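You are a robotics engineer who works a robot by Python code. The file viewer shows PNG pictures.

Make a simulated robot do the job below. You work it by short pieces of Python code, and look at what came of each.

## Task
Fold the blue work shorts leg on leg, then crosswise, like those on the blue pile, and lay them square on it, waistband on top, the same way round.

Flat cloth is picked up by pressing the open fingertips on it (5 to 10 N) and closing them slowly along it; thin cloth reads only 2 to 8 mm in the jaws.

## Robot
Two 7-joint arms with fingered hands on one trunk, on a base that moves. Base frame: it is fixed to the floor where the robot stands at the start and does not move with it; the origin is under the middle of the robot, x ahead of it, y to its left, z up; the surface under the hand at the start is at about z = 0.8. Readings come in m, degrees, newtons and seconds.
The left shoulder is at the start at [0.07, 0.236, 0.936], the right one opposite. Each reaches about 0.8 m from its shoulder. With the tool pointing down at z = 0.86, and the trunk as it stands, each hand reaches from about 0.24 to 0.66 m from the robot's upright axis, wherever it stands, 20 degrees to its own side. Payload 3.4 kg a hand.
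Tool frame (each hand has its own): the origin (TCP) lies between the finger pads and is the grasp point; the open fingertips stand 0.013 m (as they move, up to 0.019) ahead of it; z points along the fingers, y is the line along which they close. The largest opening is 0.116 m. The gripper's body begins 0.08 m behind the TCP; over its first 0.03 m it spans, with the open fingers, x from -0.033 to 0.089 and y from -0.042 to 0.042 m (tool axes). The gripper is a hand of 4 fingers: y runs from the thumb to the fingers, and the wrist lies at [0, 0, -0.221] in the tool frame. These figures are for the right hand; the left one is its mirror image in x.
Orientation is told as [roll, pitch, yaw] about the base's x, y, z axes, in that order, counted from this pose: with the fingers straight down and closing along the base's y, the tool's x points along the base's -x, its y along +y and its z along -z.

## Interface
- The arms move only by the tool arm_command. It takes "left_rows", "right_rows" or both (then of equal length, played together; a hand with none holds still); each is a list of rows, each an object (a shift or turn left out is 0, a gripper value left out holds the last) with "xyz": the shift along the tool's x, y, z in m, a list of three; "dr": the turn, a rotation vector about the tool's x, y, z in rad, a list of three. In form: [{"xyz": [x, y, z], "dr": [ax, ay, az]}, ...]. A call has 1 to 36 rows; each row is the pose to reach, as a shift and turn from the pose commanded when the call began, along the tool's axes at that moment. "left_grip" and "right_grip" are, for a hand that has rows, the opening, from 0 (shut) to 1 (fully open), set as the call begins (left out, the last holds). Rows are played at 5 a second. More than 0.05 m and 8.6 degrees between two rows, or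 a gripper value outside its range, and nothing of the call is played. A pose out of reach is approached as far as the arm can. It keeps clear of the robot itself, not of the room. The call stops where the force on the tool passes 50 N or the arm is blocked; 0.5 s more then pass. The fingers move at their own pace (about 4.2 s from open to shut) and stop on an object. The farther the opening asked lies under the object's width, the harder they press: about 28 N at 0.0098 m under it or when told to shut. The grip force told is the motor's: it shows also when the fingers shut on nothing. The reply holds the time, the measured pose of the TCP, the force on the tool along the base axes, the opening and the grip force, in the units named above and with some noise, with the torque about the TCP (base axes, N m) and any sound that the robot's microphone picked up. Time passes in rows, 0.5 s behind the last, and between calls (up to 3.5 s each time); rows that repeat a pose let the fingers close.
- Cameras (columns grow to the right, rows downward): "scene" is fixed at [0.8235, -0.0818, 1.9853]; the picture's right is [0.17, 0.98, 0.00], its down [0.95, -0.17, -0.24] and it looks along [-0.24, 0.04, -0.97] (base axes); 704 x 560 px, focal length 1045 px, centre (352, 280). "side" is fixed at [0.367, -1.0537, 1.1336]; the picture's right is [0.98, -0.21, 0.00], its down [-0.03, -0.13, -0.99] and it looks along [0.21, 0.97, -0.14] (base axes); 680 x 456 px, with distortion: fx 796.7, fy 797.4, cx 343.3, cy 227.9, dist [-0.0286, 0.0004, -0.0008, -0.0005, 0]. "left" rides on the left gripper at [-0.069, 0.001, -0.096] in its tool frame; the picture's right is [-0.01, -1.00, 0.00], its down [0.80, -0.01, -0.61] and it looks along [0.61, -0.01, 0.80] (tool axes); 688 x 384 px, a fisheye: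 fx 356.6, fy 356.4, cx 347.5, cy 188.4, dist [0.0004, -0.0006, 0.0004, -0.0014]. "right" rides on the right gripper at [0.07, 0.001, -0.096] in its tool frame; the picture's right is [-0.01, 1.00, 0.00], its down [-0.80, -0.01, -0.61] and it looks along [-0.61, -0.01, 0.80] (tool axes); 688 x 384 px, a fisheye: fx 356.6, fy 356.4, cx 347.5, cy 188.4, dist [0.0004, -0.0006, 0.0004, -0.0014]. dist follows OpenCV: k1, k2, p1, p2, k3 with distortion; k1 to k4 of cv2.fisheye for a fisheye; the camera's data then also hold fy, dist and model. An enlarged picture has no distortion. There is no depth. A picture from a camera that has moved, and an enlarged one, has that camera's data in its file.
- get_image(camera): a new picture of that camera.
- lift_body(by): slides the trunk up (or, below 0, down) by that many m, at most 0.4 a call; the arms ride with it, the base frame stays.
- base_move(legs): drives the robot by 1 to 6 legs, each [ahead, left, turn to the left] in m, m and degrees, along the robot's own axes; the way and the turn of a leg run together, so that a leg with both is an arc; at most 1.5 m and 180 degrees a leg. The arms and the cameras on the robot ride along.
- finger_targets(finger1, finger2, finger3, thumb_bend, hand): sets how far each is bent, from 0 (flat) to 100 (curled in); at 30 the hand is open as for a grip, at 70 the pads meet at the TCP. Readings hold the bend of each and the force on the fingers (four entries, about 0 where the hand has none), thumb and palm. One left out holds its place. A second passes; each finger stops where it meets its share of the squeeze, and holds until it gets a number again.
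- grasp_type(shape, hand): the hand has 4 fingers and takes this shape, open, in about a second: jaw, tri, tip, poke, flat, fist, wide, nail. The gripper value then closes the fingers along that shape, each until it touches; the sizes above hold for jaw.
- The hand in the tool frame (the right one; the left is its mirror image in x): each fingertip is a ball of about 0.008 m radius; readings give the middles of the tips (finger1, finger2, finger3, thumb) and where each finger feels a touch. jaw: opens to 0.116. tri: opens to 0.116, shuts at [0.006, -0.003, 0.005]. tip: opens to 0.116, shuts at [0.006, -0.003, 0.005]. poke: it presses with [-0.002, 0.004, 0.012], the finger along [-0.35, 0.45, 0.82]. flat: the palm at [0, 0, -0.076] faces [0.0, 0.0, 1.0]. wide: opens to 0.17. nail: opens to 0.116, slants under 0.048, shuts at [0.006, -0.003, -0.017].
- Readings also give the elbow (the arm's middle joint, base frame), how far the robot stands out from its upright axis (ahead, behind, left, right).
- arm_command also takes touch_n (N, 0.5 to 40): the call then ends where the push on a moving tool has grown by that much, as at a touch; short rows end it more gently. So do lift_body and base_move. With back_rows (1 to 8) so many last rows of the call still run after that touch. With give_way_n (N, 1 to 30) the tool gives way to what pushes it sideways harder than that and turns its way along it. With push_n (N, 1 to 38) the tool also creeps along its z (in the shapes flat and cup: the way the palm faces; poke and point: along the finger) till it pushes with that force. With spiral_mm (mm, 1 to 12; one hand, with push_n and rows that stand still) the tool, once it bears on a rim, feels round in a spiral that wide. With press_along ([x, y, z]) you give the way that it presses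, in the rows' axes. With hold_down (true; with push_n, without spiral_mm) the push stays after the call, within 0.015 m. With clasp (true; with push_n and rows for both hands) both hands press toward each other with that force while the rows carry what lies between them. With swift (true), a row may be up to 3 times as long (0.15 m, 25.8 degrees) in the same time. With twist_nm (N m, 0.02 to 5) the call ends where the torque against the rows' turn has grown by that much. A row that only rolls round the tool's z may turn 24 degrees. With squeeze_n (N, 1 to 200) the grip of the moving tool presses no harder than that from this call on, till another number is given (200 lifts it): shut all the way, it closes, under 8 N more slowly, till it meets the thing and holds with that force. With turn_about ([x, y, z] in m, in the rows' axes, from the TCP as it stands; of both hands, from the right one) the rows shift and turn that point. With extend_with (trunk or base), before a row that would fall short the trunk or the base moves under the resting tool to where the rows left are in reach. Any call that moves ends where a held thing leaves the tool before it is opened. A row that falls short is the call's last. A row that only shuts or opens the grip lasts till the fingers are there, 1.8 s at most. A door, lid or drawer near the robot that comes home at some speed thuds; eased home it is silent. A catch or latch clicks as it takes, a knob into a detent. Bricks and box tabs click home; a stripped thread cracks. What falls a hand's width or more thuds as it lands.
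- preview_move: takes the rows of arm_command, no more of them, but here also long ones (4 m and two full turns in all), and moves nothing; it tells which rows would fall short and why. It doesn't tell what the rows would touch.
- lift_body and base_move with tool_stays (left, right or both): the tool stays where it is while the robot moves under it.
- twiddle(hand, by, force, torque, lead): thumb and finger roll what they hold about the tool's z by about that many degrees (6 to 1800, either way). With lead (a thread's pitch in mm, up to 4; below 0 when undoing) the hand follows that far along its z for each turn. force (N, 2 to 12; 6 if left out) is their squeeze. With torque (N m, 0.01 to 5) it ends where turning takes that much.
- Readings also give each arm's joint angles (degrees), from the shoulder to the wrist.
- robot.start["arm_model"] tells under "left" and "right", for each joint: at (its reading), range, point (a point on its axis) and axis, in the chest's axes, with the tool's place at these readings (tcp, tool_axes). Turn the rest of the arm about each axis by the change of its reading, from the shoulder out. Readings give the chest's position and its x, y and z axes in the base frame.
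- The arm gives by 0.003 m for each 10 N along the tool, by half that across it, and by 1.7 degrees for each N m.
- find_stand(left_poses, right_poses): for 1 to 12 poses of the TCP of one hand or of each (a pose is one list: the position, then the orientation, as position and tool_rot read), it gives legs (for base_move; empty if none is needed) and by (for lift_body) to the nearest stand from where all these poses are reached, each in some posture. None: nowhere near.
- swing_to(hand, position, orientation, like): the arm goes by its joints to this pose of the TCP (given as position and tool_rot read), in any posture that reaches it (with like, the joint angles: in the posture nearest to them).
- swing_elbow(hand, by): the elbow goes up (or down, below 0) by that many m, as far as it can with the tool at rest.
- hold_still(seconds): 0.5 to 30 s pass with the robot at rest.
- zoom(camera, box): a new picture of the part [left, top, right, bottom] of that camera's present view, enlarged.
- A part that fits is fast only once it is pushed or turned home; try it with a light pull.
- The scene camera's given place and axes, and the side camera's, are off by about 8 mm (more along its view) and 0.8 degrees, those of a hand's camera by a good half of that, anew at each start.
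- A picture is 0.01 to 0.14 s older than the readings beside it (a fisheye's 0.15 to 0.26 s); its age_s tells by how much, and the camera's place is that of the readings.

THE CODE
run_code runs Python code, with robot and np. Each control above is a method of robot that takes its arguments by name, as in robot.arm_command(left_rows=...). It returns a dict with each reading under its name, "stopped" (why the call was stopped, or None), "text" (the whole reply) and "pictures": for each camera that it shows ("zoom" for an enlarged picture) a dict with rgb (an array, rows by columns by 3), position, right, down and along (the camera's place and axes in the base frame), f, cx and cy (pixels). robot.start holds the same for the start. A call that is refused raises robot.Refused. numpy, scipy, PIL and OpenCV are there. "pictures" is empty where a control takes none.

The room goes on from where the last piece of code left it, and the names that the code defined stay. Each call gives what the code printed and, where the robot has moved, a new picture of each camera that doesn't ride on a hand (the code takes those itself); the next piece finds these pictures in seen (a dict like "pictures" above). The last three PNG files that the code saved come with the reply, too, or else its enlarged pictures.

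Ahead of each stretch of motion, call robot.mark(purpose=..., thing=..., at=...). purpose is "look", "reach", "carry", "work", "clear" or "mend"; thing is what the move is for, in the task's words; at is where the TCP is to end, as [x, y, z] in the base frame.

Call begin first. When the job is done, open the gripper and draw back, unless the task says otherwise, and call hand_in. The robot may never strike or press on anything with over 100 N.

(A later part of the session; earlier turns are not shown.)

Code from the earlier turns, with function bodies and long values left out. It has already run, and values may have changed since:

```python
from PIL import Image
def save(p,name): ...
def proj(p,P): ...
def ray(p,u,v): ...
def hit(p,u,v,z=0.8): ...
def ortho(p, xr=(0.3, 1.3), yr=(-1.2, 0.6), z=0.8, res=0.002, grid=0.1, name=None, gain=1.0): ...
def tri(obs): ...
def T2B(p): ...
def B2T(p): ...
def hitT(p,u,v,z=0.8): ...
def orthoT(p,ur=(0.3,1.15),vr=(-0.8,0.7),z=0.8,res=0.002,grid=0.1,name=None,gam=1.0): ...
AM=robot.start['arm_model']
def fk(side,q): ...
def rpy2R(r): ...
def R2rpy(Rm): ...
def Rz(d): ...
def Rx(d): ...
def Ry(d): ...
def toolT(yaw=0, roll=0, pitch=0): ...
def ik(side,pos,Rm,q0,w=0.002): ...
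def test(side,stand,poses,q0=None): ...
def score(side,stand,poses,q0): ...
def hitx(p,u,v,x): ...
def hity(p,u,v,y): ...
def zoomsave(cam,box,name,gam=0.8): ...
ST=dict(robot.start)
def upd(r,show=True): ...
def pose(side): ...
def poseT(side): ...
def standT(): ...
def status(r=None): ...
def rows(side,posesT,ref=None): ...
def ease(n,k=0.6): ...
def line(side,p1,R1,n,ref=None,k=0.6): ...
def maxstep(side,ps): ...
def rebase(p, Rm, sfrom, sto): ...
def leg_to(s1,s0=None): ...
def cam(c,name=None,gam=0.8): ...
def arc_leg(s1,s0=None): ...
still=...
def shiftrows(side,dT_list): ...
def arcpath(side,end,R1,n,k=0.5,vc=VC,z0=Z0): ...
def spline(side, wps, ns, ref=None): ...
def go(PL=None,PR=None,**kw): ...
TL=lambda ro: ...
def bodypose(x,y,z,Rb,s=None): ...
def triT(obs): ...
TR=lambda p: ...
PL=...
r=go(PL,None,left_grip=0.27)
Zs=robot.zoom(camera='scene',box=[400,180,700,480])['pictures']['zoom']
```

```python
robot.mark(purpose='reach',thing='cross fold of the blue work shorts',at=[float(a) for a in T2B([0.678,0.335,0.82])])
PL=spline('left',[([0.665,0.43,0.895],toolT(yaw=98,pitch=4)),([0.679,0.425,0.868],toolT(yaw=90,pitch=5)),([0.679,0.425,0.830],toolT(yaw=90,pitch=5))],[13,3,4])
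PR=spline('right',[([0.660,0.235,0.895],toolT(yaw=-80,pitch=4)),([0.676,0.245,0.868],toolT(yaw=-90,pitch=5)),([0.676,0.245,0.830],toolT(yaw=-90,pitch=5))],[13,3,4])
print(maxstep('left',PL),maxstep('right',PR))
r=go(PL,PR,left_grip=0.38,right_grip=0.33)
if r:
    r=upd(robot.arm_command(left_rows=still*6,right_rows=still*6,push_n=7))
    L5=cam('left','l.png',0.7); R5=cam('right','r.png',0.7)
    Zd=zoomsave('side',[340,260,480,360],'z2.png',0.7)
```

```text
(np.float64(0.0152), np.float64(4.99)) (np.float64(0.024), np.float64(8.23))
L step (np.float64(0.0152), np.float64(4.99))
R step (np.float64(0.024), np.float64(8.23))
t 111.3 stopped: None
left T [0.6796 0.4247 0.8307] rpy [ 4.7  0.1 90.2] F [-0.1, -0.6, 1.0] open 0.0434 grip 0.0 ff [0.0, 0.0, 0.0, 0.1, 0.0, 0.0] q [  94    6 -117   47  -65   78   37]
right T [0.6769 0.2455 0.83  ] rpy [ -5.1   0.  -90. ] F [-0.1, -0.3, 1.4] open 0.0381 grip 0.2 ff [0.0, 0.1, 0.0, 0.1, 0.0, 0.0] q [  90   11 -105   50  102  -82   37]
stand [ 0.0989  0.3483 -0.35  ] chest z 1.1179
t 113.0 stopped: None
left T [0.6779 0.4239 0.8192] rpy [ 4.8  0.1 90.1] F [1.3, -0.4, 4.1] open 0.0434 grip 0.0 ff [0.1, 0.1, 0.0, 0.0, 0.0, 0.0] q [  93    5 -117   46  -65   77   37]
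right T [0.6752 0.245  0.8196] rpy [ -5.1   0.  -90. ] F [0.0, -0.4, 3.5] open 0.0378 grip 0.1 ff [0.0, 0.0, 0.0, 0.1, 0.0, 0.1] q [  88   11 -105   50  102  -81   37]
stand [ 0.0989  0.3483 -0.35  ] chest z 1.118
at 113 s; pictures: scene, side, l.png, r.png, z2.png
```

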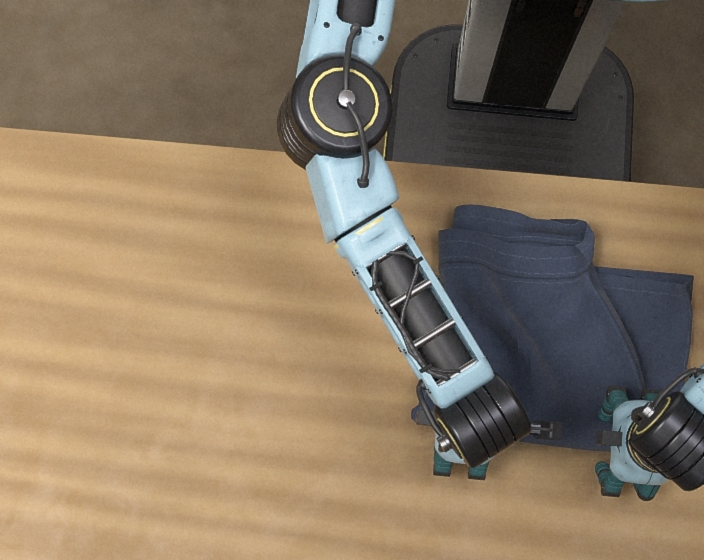

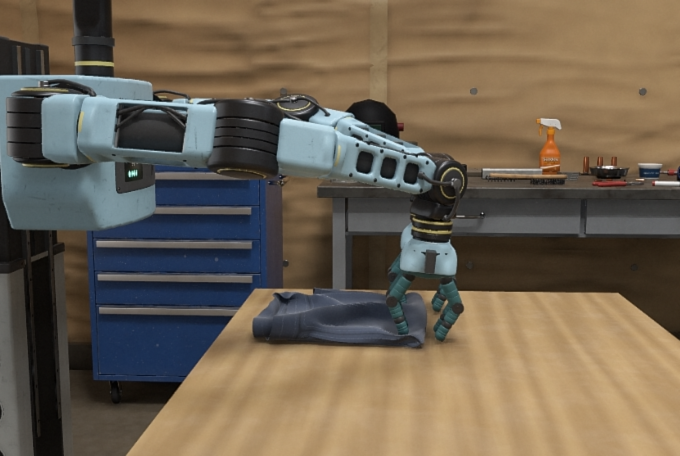

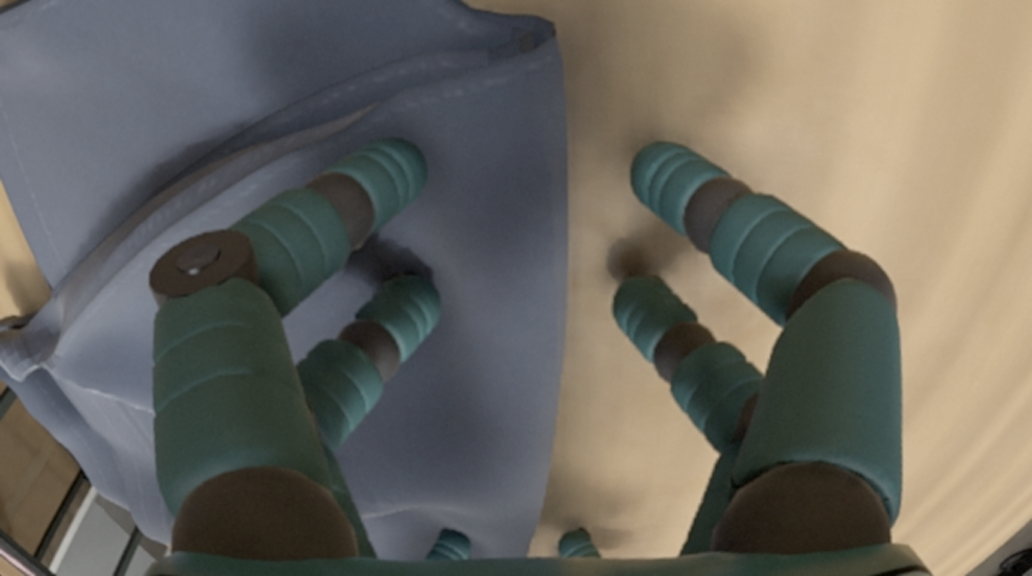

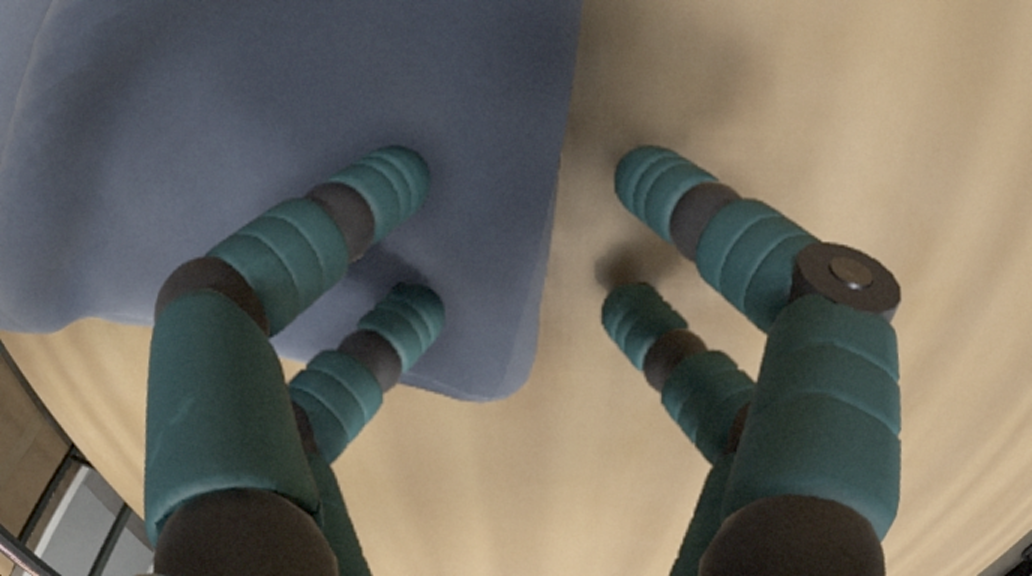

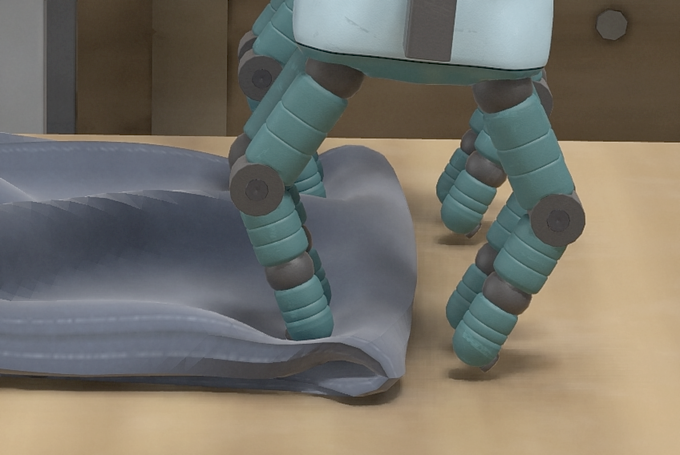

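```python
r=upd(robot.arm_command(left_rows=still*3,right_rows=still*3,push_n=8))
dl=[[-0.019*min(1,(i+1)/8),0,0] for i in range(12)]
dr_=[[-0.016*min(1,(i+1)/7),0,0] for i in range(12)]
r=upd(robot.arm_command(left_rows=shiftrows('left',dl),right_rows=shiftrows('right',dr_),left_grip=0,right_grip=0,push_n=7,squeeze_n=25))
print(ST['left_fingertips'],ST['right_fingertips'])
L5=cam('left','l.png',0.7); R5=cam('right','r.png',0.7)
Zd=zoomsave('side',[340,260,480,360],'z2.png',0.7)
```

```text
t 114.3 stopped: None
left T [0.6777 0.4241 0.8183] rpy [ 4.9  0.1 90.1] F [3.0, -0.5, 7.4] open 0.0437 grip 0.0 ff [0.0, 0.0, 0.0, 0.0, 0.0, 0.0] q [  93    5 -117   45  -65   77   36]
right T [0.6755 0.2451 0.8184] rpy [ -5.2   0.  -90. ] F [0.0, -0.1, 6.3] open 0.0391 grip 0.0 ff [0.1, 0.0, 0.1, 0.1, 0.1, 0.0] q [  88   11 -105   49  102  -82   37]
stand [ 0.0989  0.3483 -0.35  ] chest z 1.118
t 117.2 stopped: None
left T [0.6598 0.424  0.8215] rpy [ 4.5  0.1 90.2] F [1.7, -2.3, 7.2] open 0.013 grip 25.3 ff [0.1, 0.0, 0.0, 0.0, 0.1, 0.0] q [  96    9 -118   56  -66   74   42]
right T [0.6605 0.2454 0.8204] rpy [ -4.8   0.1 -90. ] F [2.3, 0.7, 6.2] open 0.013 grip 25.3 ff [0.0, 0.0, 0.0, 0.0, 0.0, 0.0] q [  89   15 -105   58  101  -80   42]
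stand [ 0.0989  0.3483 -0.45  ] chest z 1.1179
[[-0.0185, 0.0097, 0.0022], [0.0191, 0.009, 0.0017], [0.0185, -0.0129, 0.005], [-0.0179, -0.0117, 0.0034]] [[0.019, 0.0082, 0.0036], [-0.0187, 0.008, 0.0042], [-0.019, -0.0089, 0.0034], [0.0189, -0.0134, 0.0016]]
at 117 s; pictures: scene, side, l.png, r.png, z2.png
```

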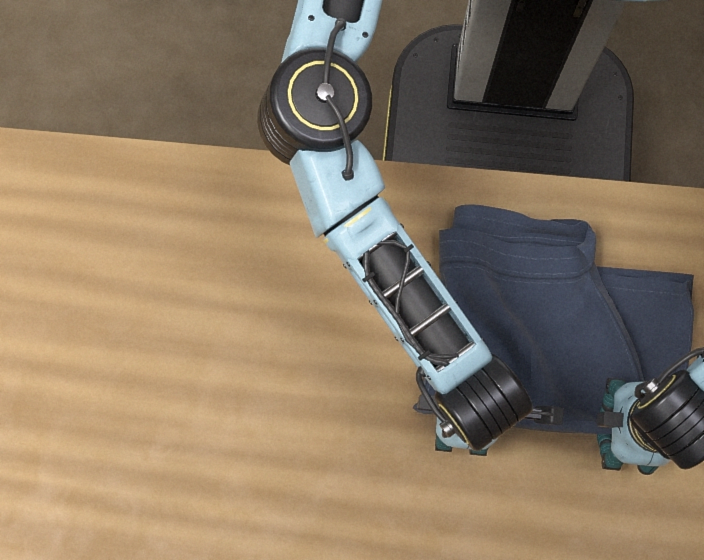

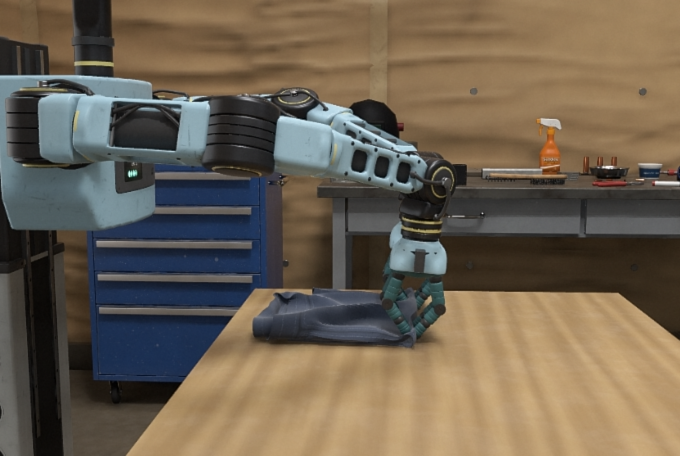

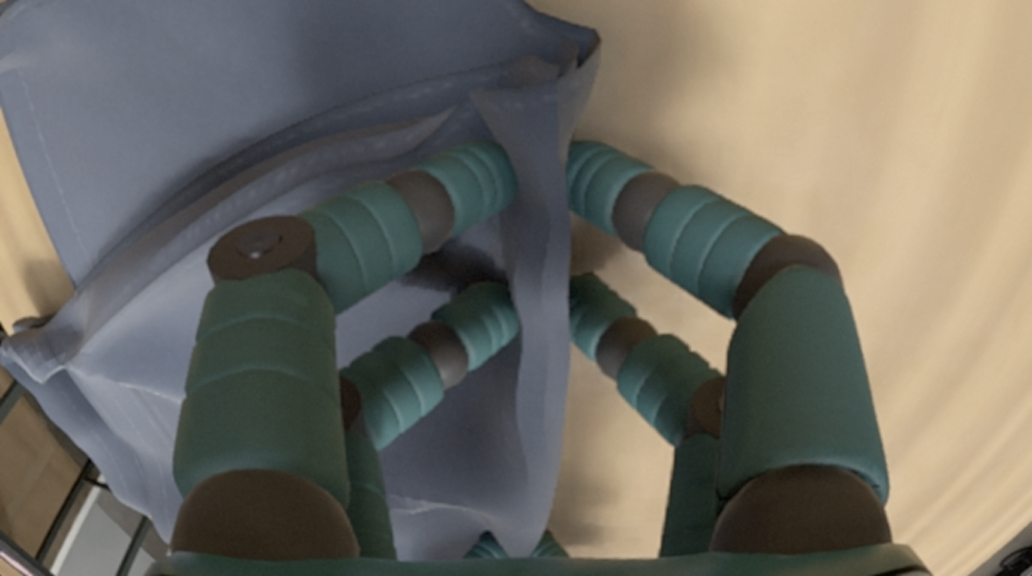

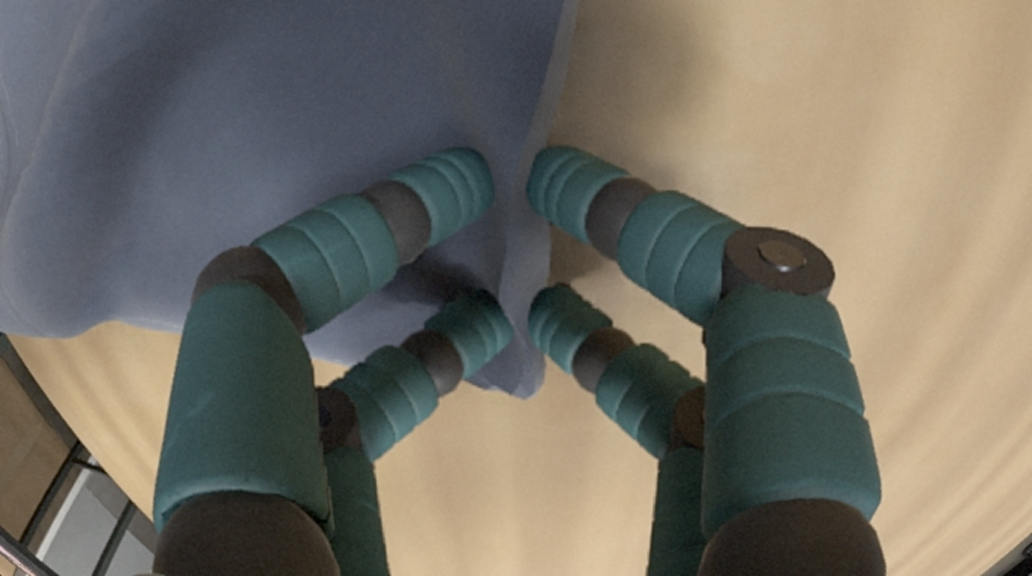

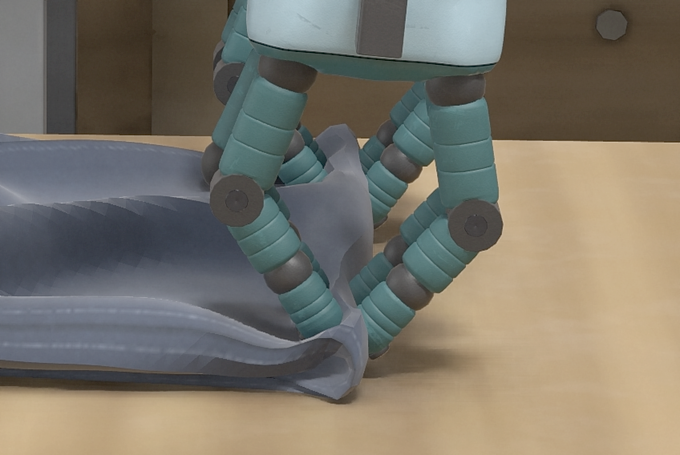

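```python
robot.mark(purpose='carry',thing='folded blue work shorts to the blue pile',at=[float(a) for a in T2B([0.87,-0.525,0.857])])
pl,Rl=poseT('left'); pr,Rr=poseT('right')
def both(wps,ns):
    # wps: (u, v of the middle between the hands, z, pitch)
    PL=spline('left',[([u,v+HALF,z],toolT(yaw=90,pitch=p)) for u,v,z,p in wps],ns)
    PR=spline('right',[([u,v-HALF,z],toolT(yaw=-90,pitch=p)) for u,v,z,p in wps],ns)
    return PL,PR
HALF=(pl[1]-pr[1])/2; VM=(pl[1]+pr[1])/2; print(HALF,VM)
PL,PR=both([(0.650,VM,0.865,6),(0.595,VM,0.955,8)],[5,7])
r=go(PL,PR)
if r:
    L5=cam('left','l.png',0.7); R5=cam('right','r.png',0.7)
    Zd=zoomsave('side',[230,200,480,370],'z2.png',0.7)
```

```text
0.08930207929493723 0.33467898700275917
L step (np.float64(0.0185), np.float64(0.31))
R step (np.float64(0.0184), np.float64(0.31))
t 120.8 stopped: None
left T [0.595 0.424 0.952] rpy [ 8.1  0.1 89.8] F [-0.1, -0.8, -2.1] open 0.0124 grip 24.6 ff [0.0, 0.1, 0.0, 0.0, 0.0, 0.0] q [ 112   20 -112   78  -60   86   52]
right T [0.5939 0.2457 0.952 ] rpy [ -8.1  -0.5 -90. ] F [-0.2, 0.6, -1.5] open 0.013 grip 24.8 ff [0.0, 0.0, 0.0, 0.0, 0.0, 0.1] q [103  25 -99  80 108 -94  54]
stand [ 0.0989  0.3483 -0.35  ] chest z 1.1203
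at 121 s; pictures: scene, side, l.png, r.png, z2.png
```

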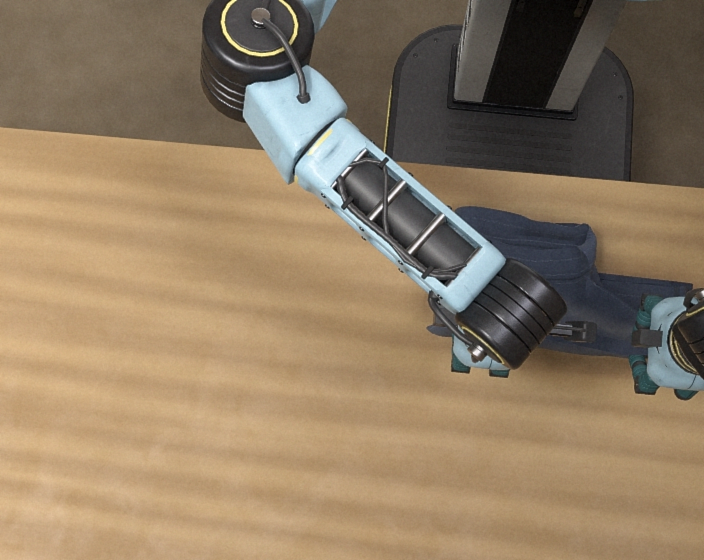

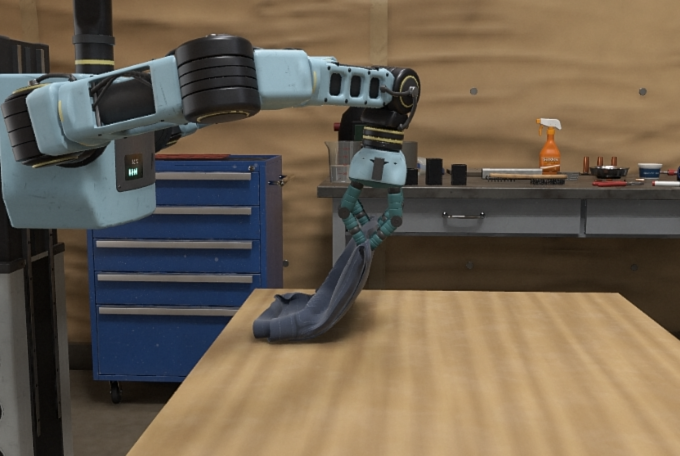

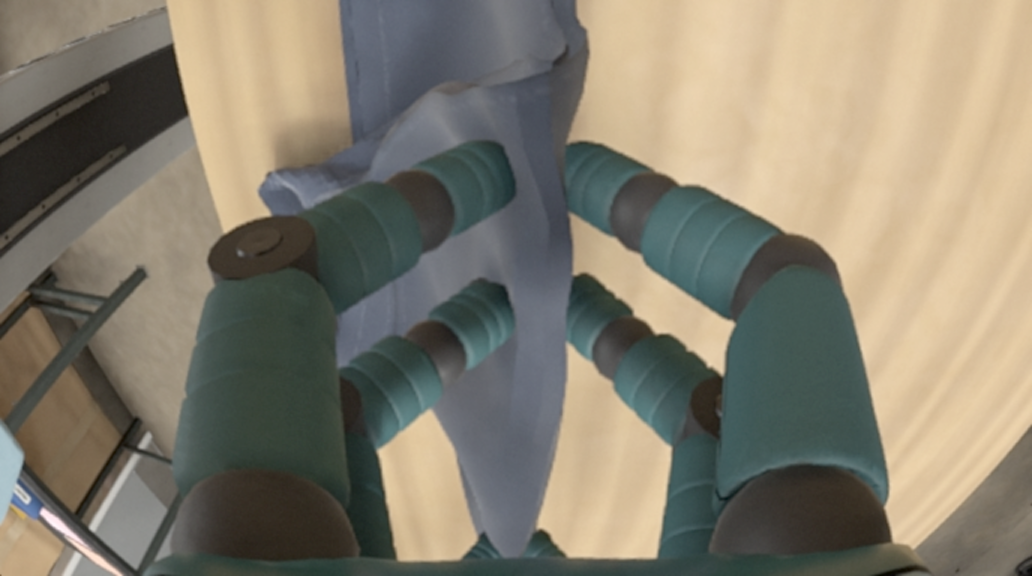

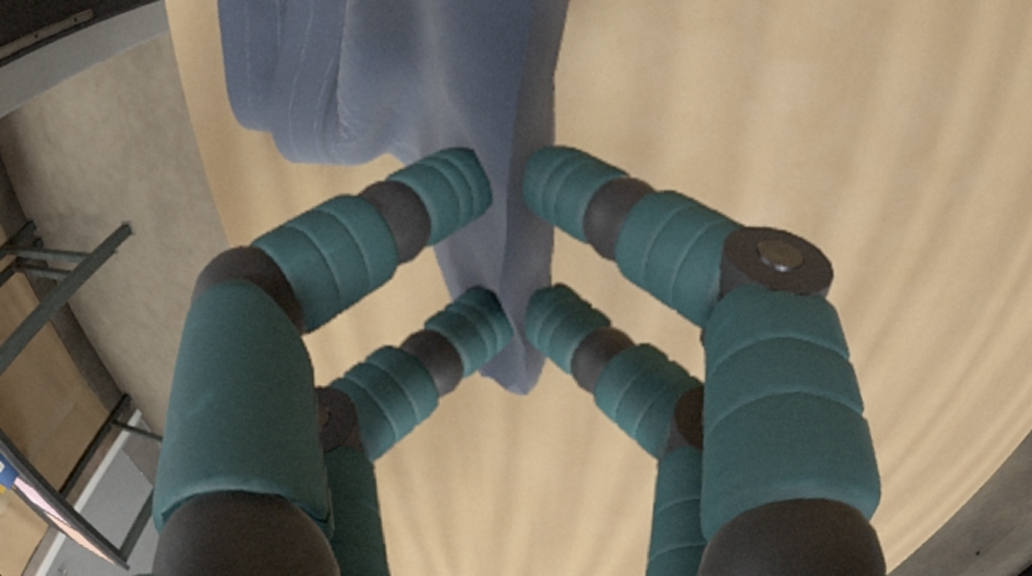

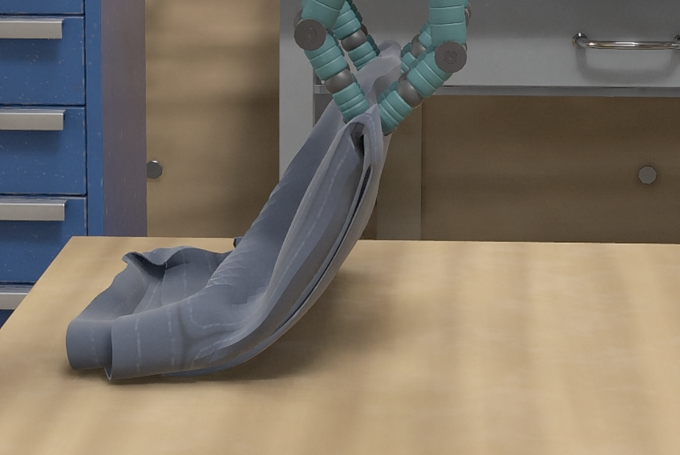

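```python
S4=np.array([0.335,-0.335,0.])
for side,yw,dv in(('left',90,HALF),('right',-90,-HALF)):
    print(side,score(side,(*S4,1.12),[((u,-0.525+dv,z),toolT(yaw=yw,pitch=p)) for u,z,p in[(0.64,1.11,0),(0.72,1.04,5),(0.80,0.96,5),(0.872,0.857,3),(0.93,0.88,-10)]],np.array(ST[side+'_joint angles'])))
PL,PR=both([(0.515,VM,1.035,5),(0.46,VM-0.02,1.095,0),(0.415,0.16,1.115,0)],[6,5,10])
r=go(PL,PR)
if r:
    L5=cam('left','l.png',0.7); R5=cam('right','r.png',0.7)
    Zd=zoomsave('side',[110,100,400,340],'z2.png',0.7)
```

```text
left (np.float64(0.015419560864406268), np.float64(4.548184051600401e-11), [array([136.,  -2., -94.,  85., -44.,  89.,  85.]), array([ 123.,   -5., -102.,   74.,  -49.,   88.,   73.]), array([101., -10., -94.,  55., -73.,  93.,  65.]), array([ 85., -23., -90.,  22., -91.,  88.,  45.]), array([ 87., -23., -90.,  22., -99.,  79.,  45.])])
right (np.float64(1.5772512718418504e-05), np.float64(5.02116210979861), [array([ 157.,   73., -118.,  124.,  127., -110.,   53.]), array([ 142.,   63., -124.,  113.,  118.,  -98.,   44.]), array([ 126.,   52., -127.,   98.,  114.,  -85.,   36.]), array([ 108.,   41., -127.,   78.,  112.,  -72.,   29.]), array([ 110.,   40., -126.,   76.,  106.,  -63.,   30.])])
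L step (np.float64(0.0225), np.float64(1.31))
R step (np.float64(0.0225), np.float64(1.31))
t 126.3 stopped: None
left T [0.4157 0.2484 1.1145] rpy [ 0.2 -0.4 90. ] F [-0.3, -0.5, -0.9] open 0.0124 grip 24.5 ff [0.1, 0.0, 0.0, 0.0, 0.0, 0.1] q [137  -1 -96  84 -43  90  83]
right T [0.4149 0.0692 1.1145] rpy [ -0.1   0.3 -90. ] F [-0.2, 0.7, -1.6] open 0.013 grip 24.9 ff [0.1, 0.0, 0.1, 0.1, 0.0, 0.1] q [ 131   72  -90  122  124 -115   57]
stand [ 0.0989  0.3483 -0.35  ] chest z 1.12
at 127 s; pictures: scene, side, l.png, r.png, z2.png
```

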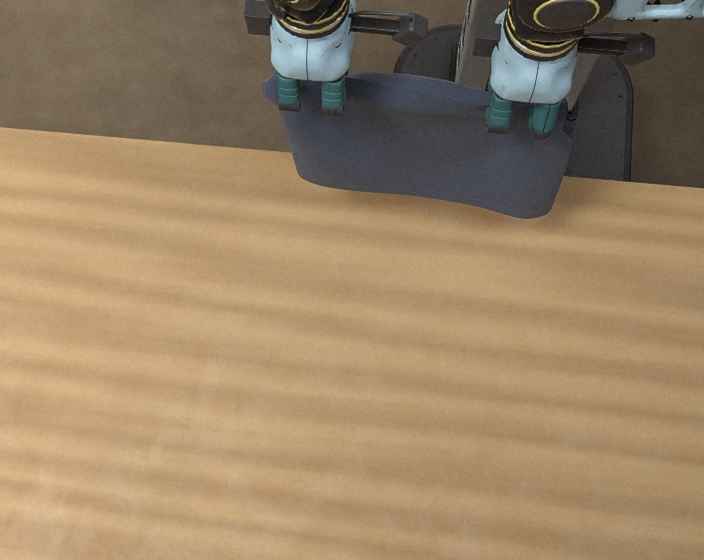

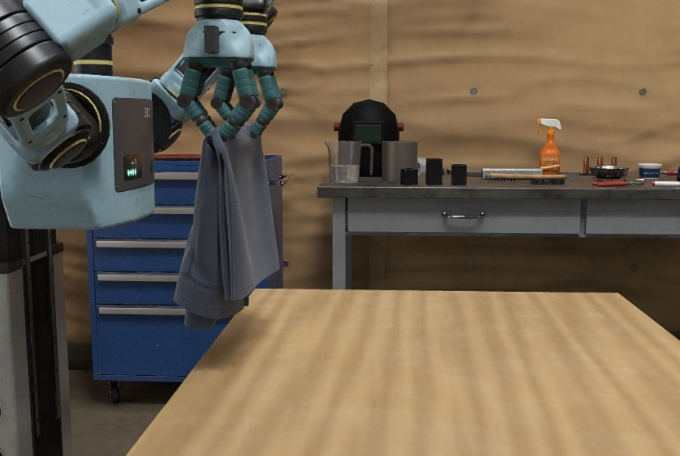

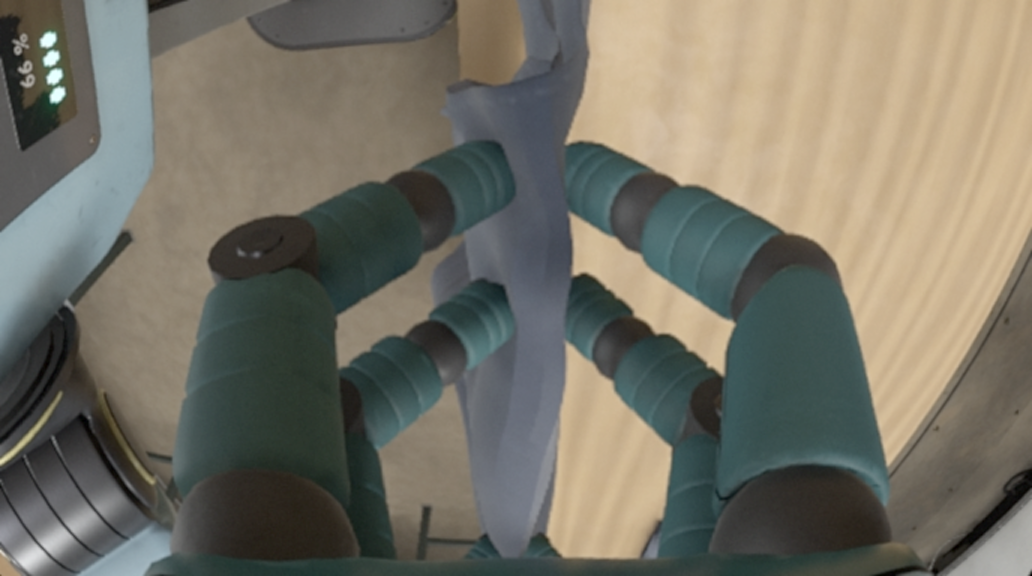

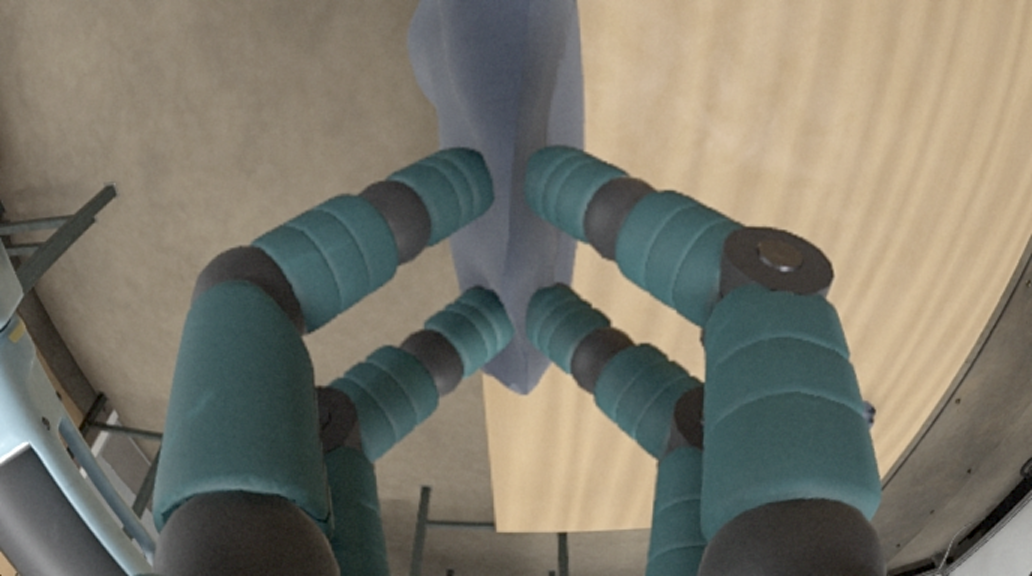

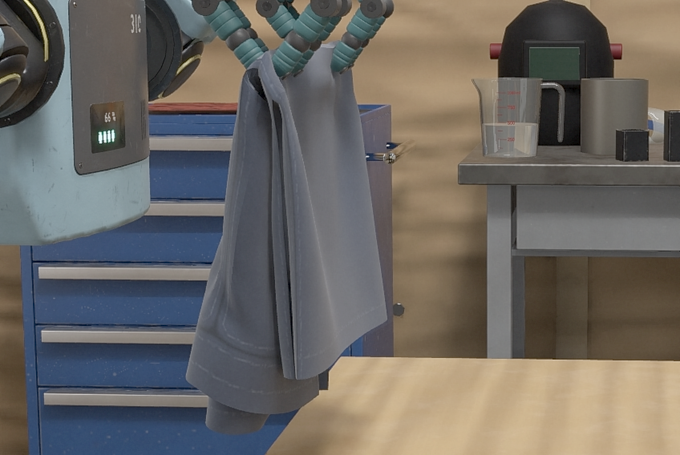

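```python
def hitv(p,u,v,vv):
    d=B2T(ray(p,u,v)); o=B2T(p['position']); return (o+d*(vv-o[1])/d[1]).round(3)
print('tips right',hitv(Zd,262,62,0.05))
print('waist low',hitv(Zd,235,432,0.05),'outer waist',hitv(Zd,260,412,0.04),hitv(Zd,188,378,0.07),'hem right',hitv(Zd,297,379,0.045),'hem left',hitv(Zd,387,322,0.32))
lo,hi=np.array(AM['left']['range']).T
for st in [(0.345,-0.36,0),(0.345,-0.36,-5),(0.345,-0.355,-10),(0.35,-0.345,-15)]:
    print(st)
    for side,yw,dv in(('left',90,HALF),('right',-90,-HALF)):
        q=np.array(ST[side+'_joint angles']); out=[]
        for u,z,p in[(0.64,1.11,0),(0.74,1.03,4),(0.872,0.857,3),(0.92,0.88,-10)]:
            e,m,qs=score(side,(*st,1.12),[((u,-0.525+dv,z),toolT(yaw=yw,pitch=p))],q); q=qs[0]; out.append((round(e,3),round(m)))
        print('  ',side,out,q)
```

```text
tips right [0.417 0.05  1.116]
waist low [0.393 0.05  0.87 ] outer waist [0.413 0.04  0.886] [0.357 0.07  0.902] hem right [0.437 0.045 0.908] hem left [0.459 0.32  0.894]
(0.345, -0.36, 0)
   left [(np.float64(0.0), 27), (np.float64(0.0), 23), (np.float64(0.0), 9), (np.float64(0.0), 10)] [ 87. -13. -91.  39. -99.  82.  53.]
   right [(np.float64(0.0), 7), (np.float64(0.0), 21), (np.float64(0.0), 20), (np.float64(0.0), 20)] [ 112.   40. -127.   83.  104.  -63.   37.]
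(0.345, -0.36, -5)
   left [(np.float64(0.0), 28), (np.float64(0.0), 30), (np.float64(0.0), 17), (np.float64(0.0), 17)] [ 104.   -6. -122.   53.  -67.   68.   58.]
   right [(np.float64(0.0), 11), (np.float64(0.0), 24), (np.float64(0.0), 21), (np.float64(0.0), 21)] [ 110.   31. -126.   76.  108.  -62.   33.]
(0.345, -0.355, -10)
   left [(np.float64(0.0), 28), (np.float64(0.0), 32), (np.float64(0.0), 25), (np.float64(0.0), 24)] [ 106.    2. -123.   62.  -68.   66.   63.]
   right [(np.float64(0.0), 15), (np.float64(0.0), 25), (np.float64(0.0), 26), (np.float64(0.0), 26)] [ 105.   23. -121.   68.  108.  -64.   29.]
(0.35, -0.345, -15)
   left [(np.float64(0.0), 29), (np.float64(0.0), 33), (np.float64(0.0), 25), (np.float64(0.0), 22)] [ 109.    9. -125.   70.  -70.   65.   69.]
   right [(np.float64(0.0), 15), (np.float64(0.0), 23), (np.float64(0.0), 31), (np.float64(0.0), 31)] [ 101.   16. -116.   60.  106.  -67.   25.]
at 127 s; pictures: none, as the robot has not moved
```

```python
S4=np.array([0.345,-0.35,-6.])
lg=arc_leg(S4); print(lg)
r=upd(robot.base_move(legs=[lg]))
L6=cam('left','l.png',0.7); R6=cam('right','r.png',0.7)
a=orthoT(L6,ur=(0.55,1.0),vr=(-0.75,-0.28),z=0.835,res=0.001,grid=0.05,gam=0.7)
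b=orthoT(R6,ur=(0.55,1.0),vr=(-0.75,-0.28),z=0.835,res=0.001,grid=0.05,gam=0.7)
Image.fromarray(np.hstack([a,b])).save('o1.png')
```

```text
[0.2845362507838842, -0.6838443100728584, -5.65]
t 131.6 stopped: None
left T [ 0.657  -0.4827  1.1141] rpy [ 0.2 -0.4 84.8] F [-0.3, -0.8, -1.3] open 0.0124 grip 25.1 ff [0.0, 0.0, 0.1, 0.0, 0.0, 0.0] q [137  -1 -96  84 -43  90  83]
right T [ 0.6402 -0.661   1.1146] rpy [ -0.1   0.3 -95.1] F [0.0, 0.6, -1.5] open 0.013 grip 24.7 ff [0.0, 0.0, 0.1, 0.0, 0.0, 0.0] q [ 131   72  -90  122  124 -115   57]
stand [ 0.3483 -0.3548 -5.55  ] chest z 1.12
at 133 s; pictures: scene, side, l.png, r.png, o1.png
```

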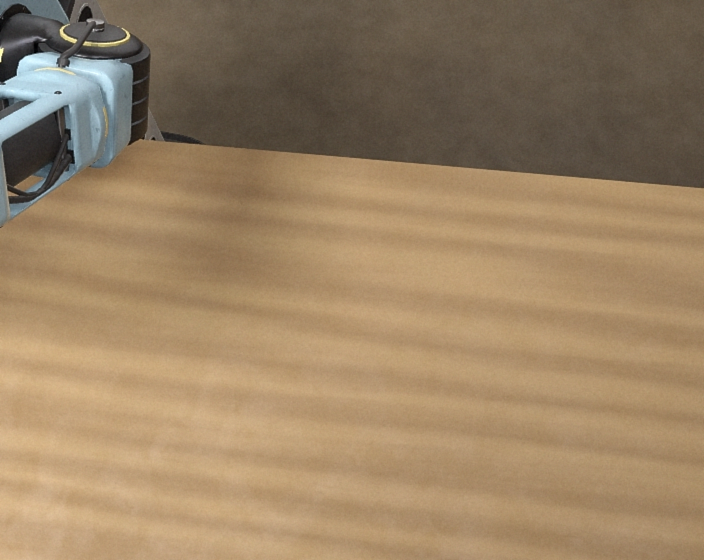

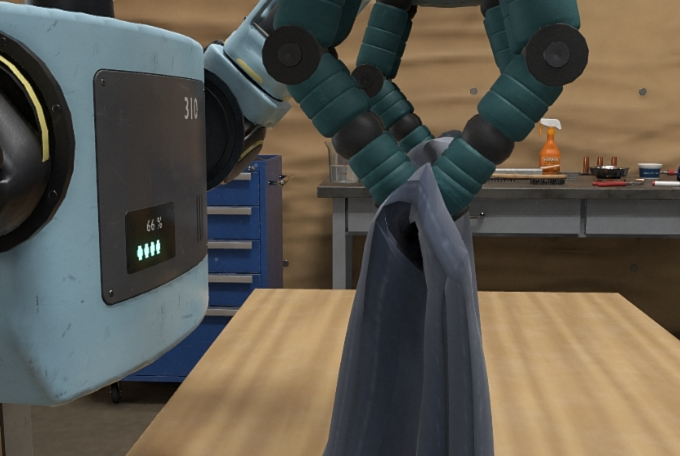

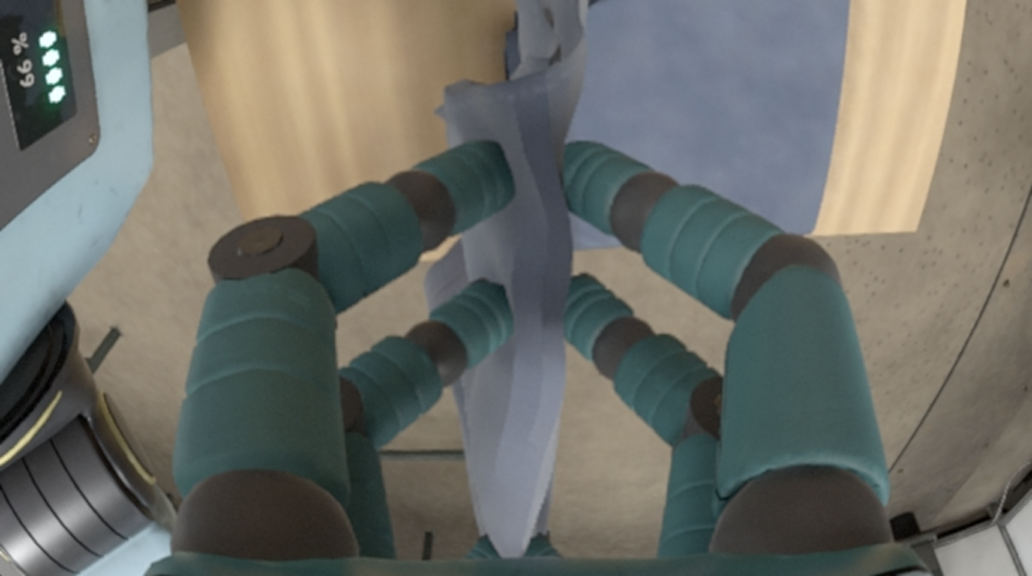

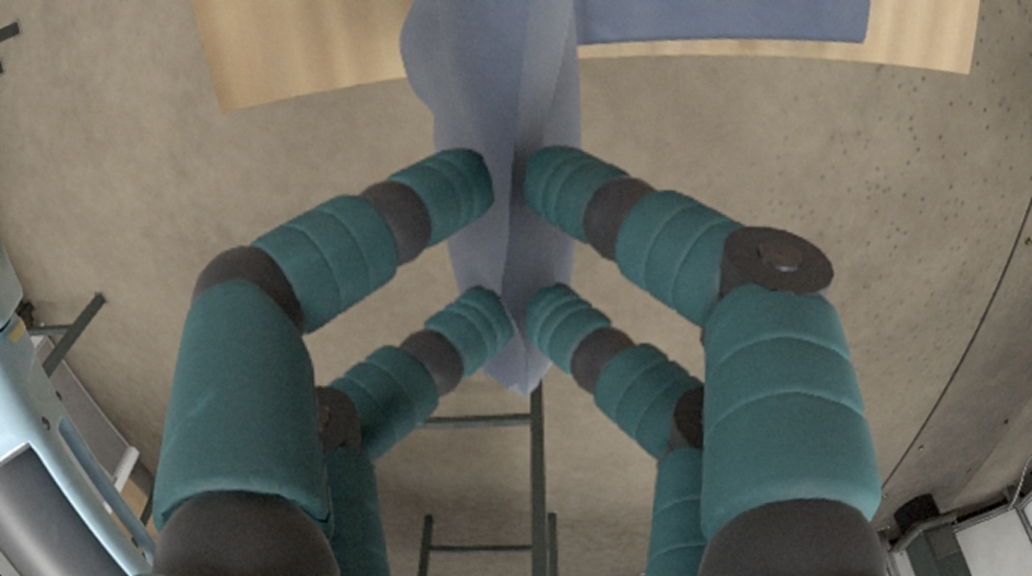

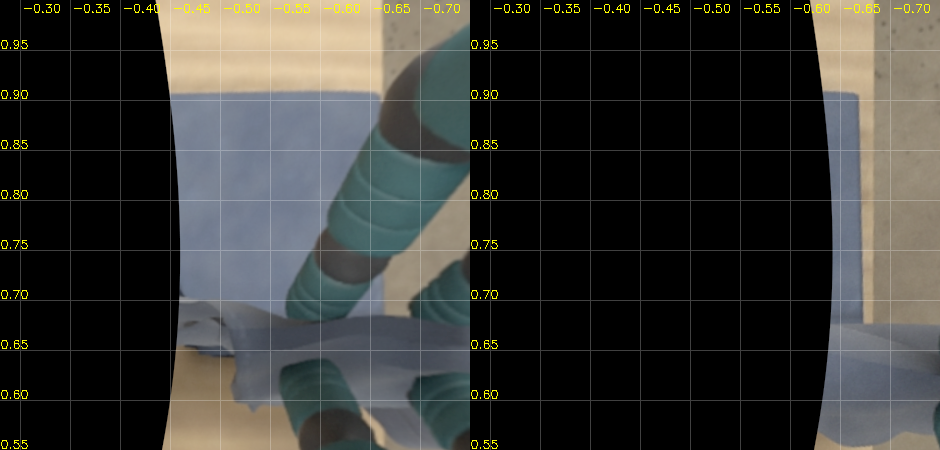

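```python
k=1/1.5
print('table corner L',hitT(L6,917*k,231*k),'R',hitT(R6,969*k,73*k),'front R',hitT(R6,223*k,110*k))
print('tri table corner',triT([(L6,917*k,231*k),(R6,969*k,73*k)]))
print('pile corner',triT([(L6,815*k,233*k),(R6,865*k,43*k)]))
for z in(0.828,0.835):
    print(z,'far edge',hitT(L6,849*k,5*k,z),hitT(L6,830*k,180*k,z),hitT(R6,869*k,5*k,z),'right edge',hitT(L6,600*k,248*k,z),hitT(R6,600*k,44*k,z),hitT(R6,850*k,43*k,z),'near',hitT(L6,507*k,35*k,z),hitT(L6,506*k,70*k,z))
A=zoomsave('left',[300,0,420,90],'z1.png',0.6)
```

```text
table corner L [ 1.0726 -0.6851  0.8   ] R [ 1.0713 -0.6915  0.8   ] front R [ 0.3754 -0.6874  0.8   ]
tri table corner (array([ 1.0877, -0.6953,  0.7845]), array([0.0002, 0.0002]))
pile corner (array([ 0.9227, -0.6723,  0.8154]), array([0.0005, 0.0005]))
0.828 far edge [ 0.9115 -0.4544  0.828 ] [ 0.9185 -0.6091  0.828 ] [ 0.9137 -0.6376  0.828 ] right edge [ 0.7097 -0.6681  0.828 ] [ 0.6943 -0.6747  0.828 ] [ 0.8983 -0.6708  0.828 ] near [ 0.647  -0.4822  0.828 ] [ 0.6439 -0.5083  0.828 ]
0.835 far edge [ 0.9069 -0.4536  0.835 ] [ 0.9138 -0.6056  0.835 ] [ 0.9088 -0.6368  0.835 ] right edge [ 0.7089 -0.6635  0.835 ] [ 0.6934 -0.6732  0.835 ] [ 0.8936 -0.6694  0.835 ] near [ 0.6473 -0.4809  0.835 ] [ 0.6442 -0.5066  0.835 ]
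at 133 s; pictures: z1.png
```

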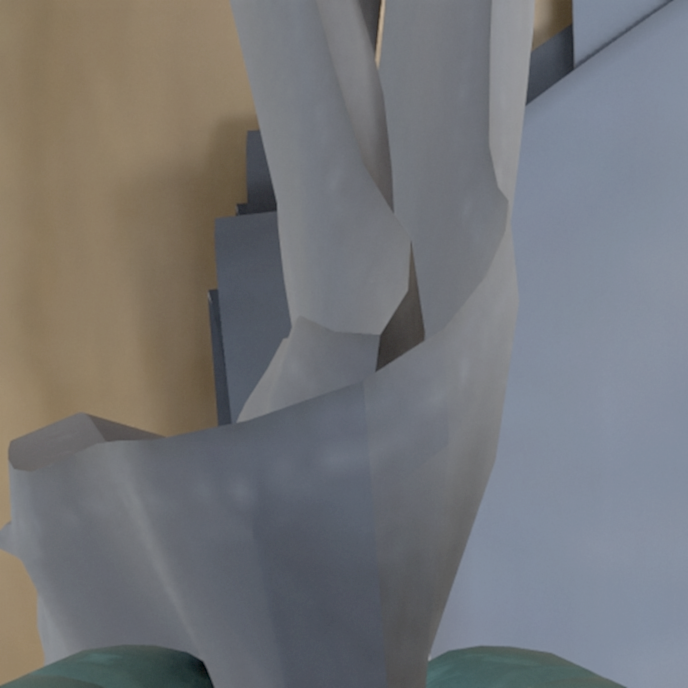

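```python
VP=-0.533
PL,PR=both([(0.628,VP,1.072,0),(0.645,VP,1.038,2),(0.700,VP,1.022,5),(0.765,VP,0.990,7)],[7,4,5,6])
r=go(PL,PR)
if r:
    L6=cam('left','l.png',0.7); R6=cam('right','r.png',0.7)
    A=zoomsave('left',[190,0,430,150],'z1.png',0.6)
```

```text
L step (np.float64(0.0132), np.float64(1.17))
R step (np.float64(0.0129), np.float64(1.17))
t 139.1 stopped: None
left T [ 0.7655 -0.4436  0.9904] rpy [ 6.8 -0.3 90. ] F [-0.8, -0.4, -1.6] open 0.0124 grip 25.4 ff [0.0, 0.1, 0.0, 0.0, 0.0, 0.0] q [ 120    4 -109   80  -51   82   73]
right T [ 0.7661 -0.6218  0.9902] rpy [ -6.9   0.1 -90.1] F [-0.9, 0.3, -1.2] open 0.013 grip 25.1 ff [0.0, 0.1, 0.0, 0.0, 0.1, 0.1] q [ 111   52 -100  103  109  -99   45]
stand [ 0.3483 -0.3548 -5.55  ] chest z 1.1202
at 139 s; pictures: scene, side, l.png, r.png, z1.png
```

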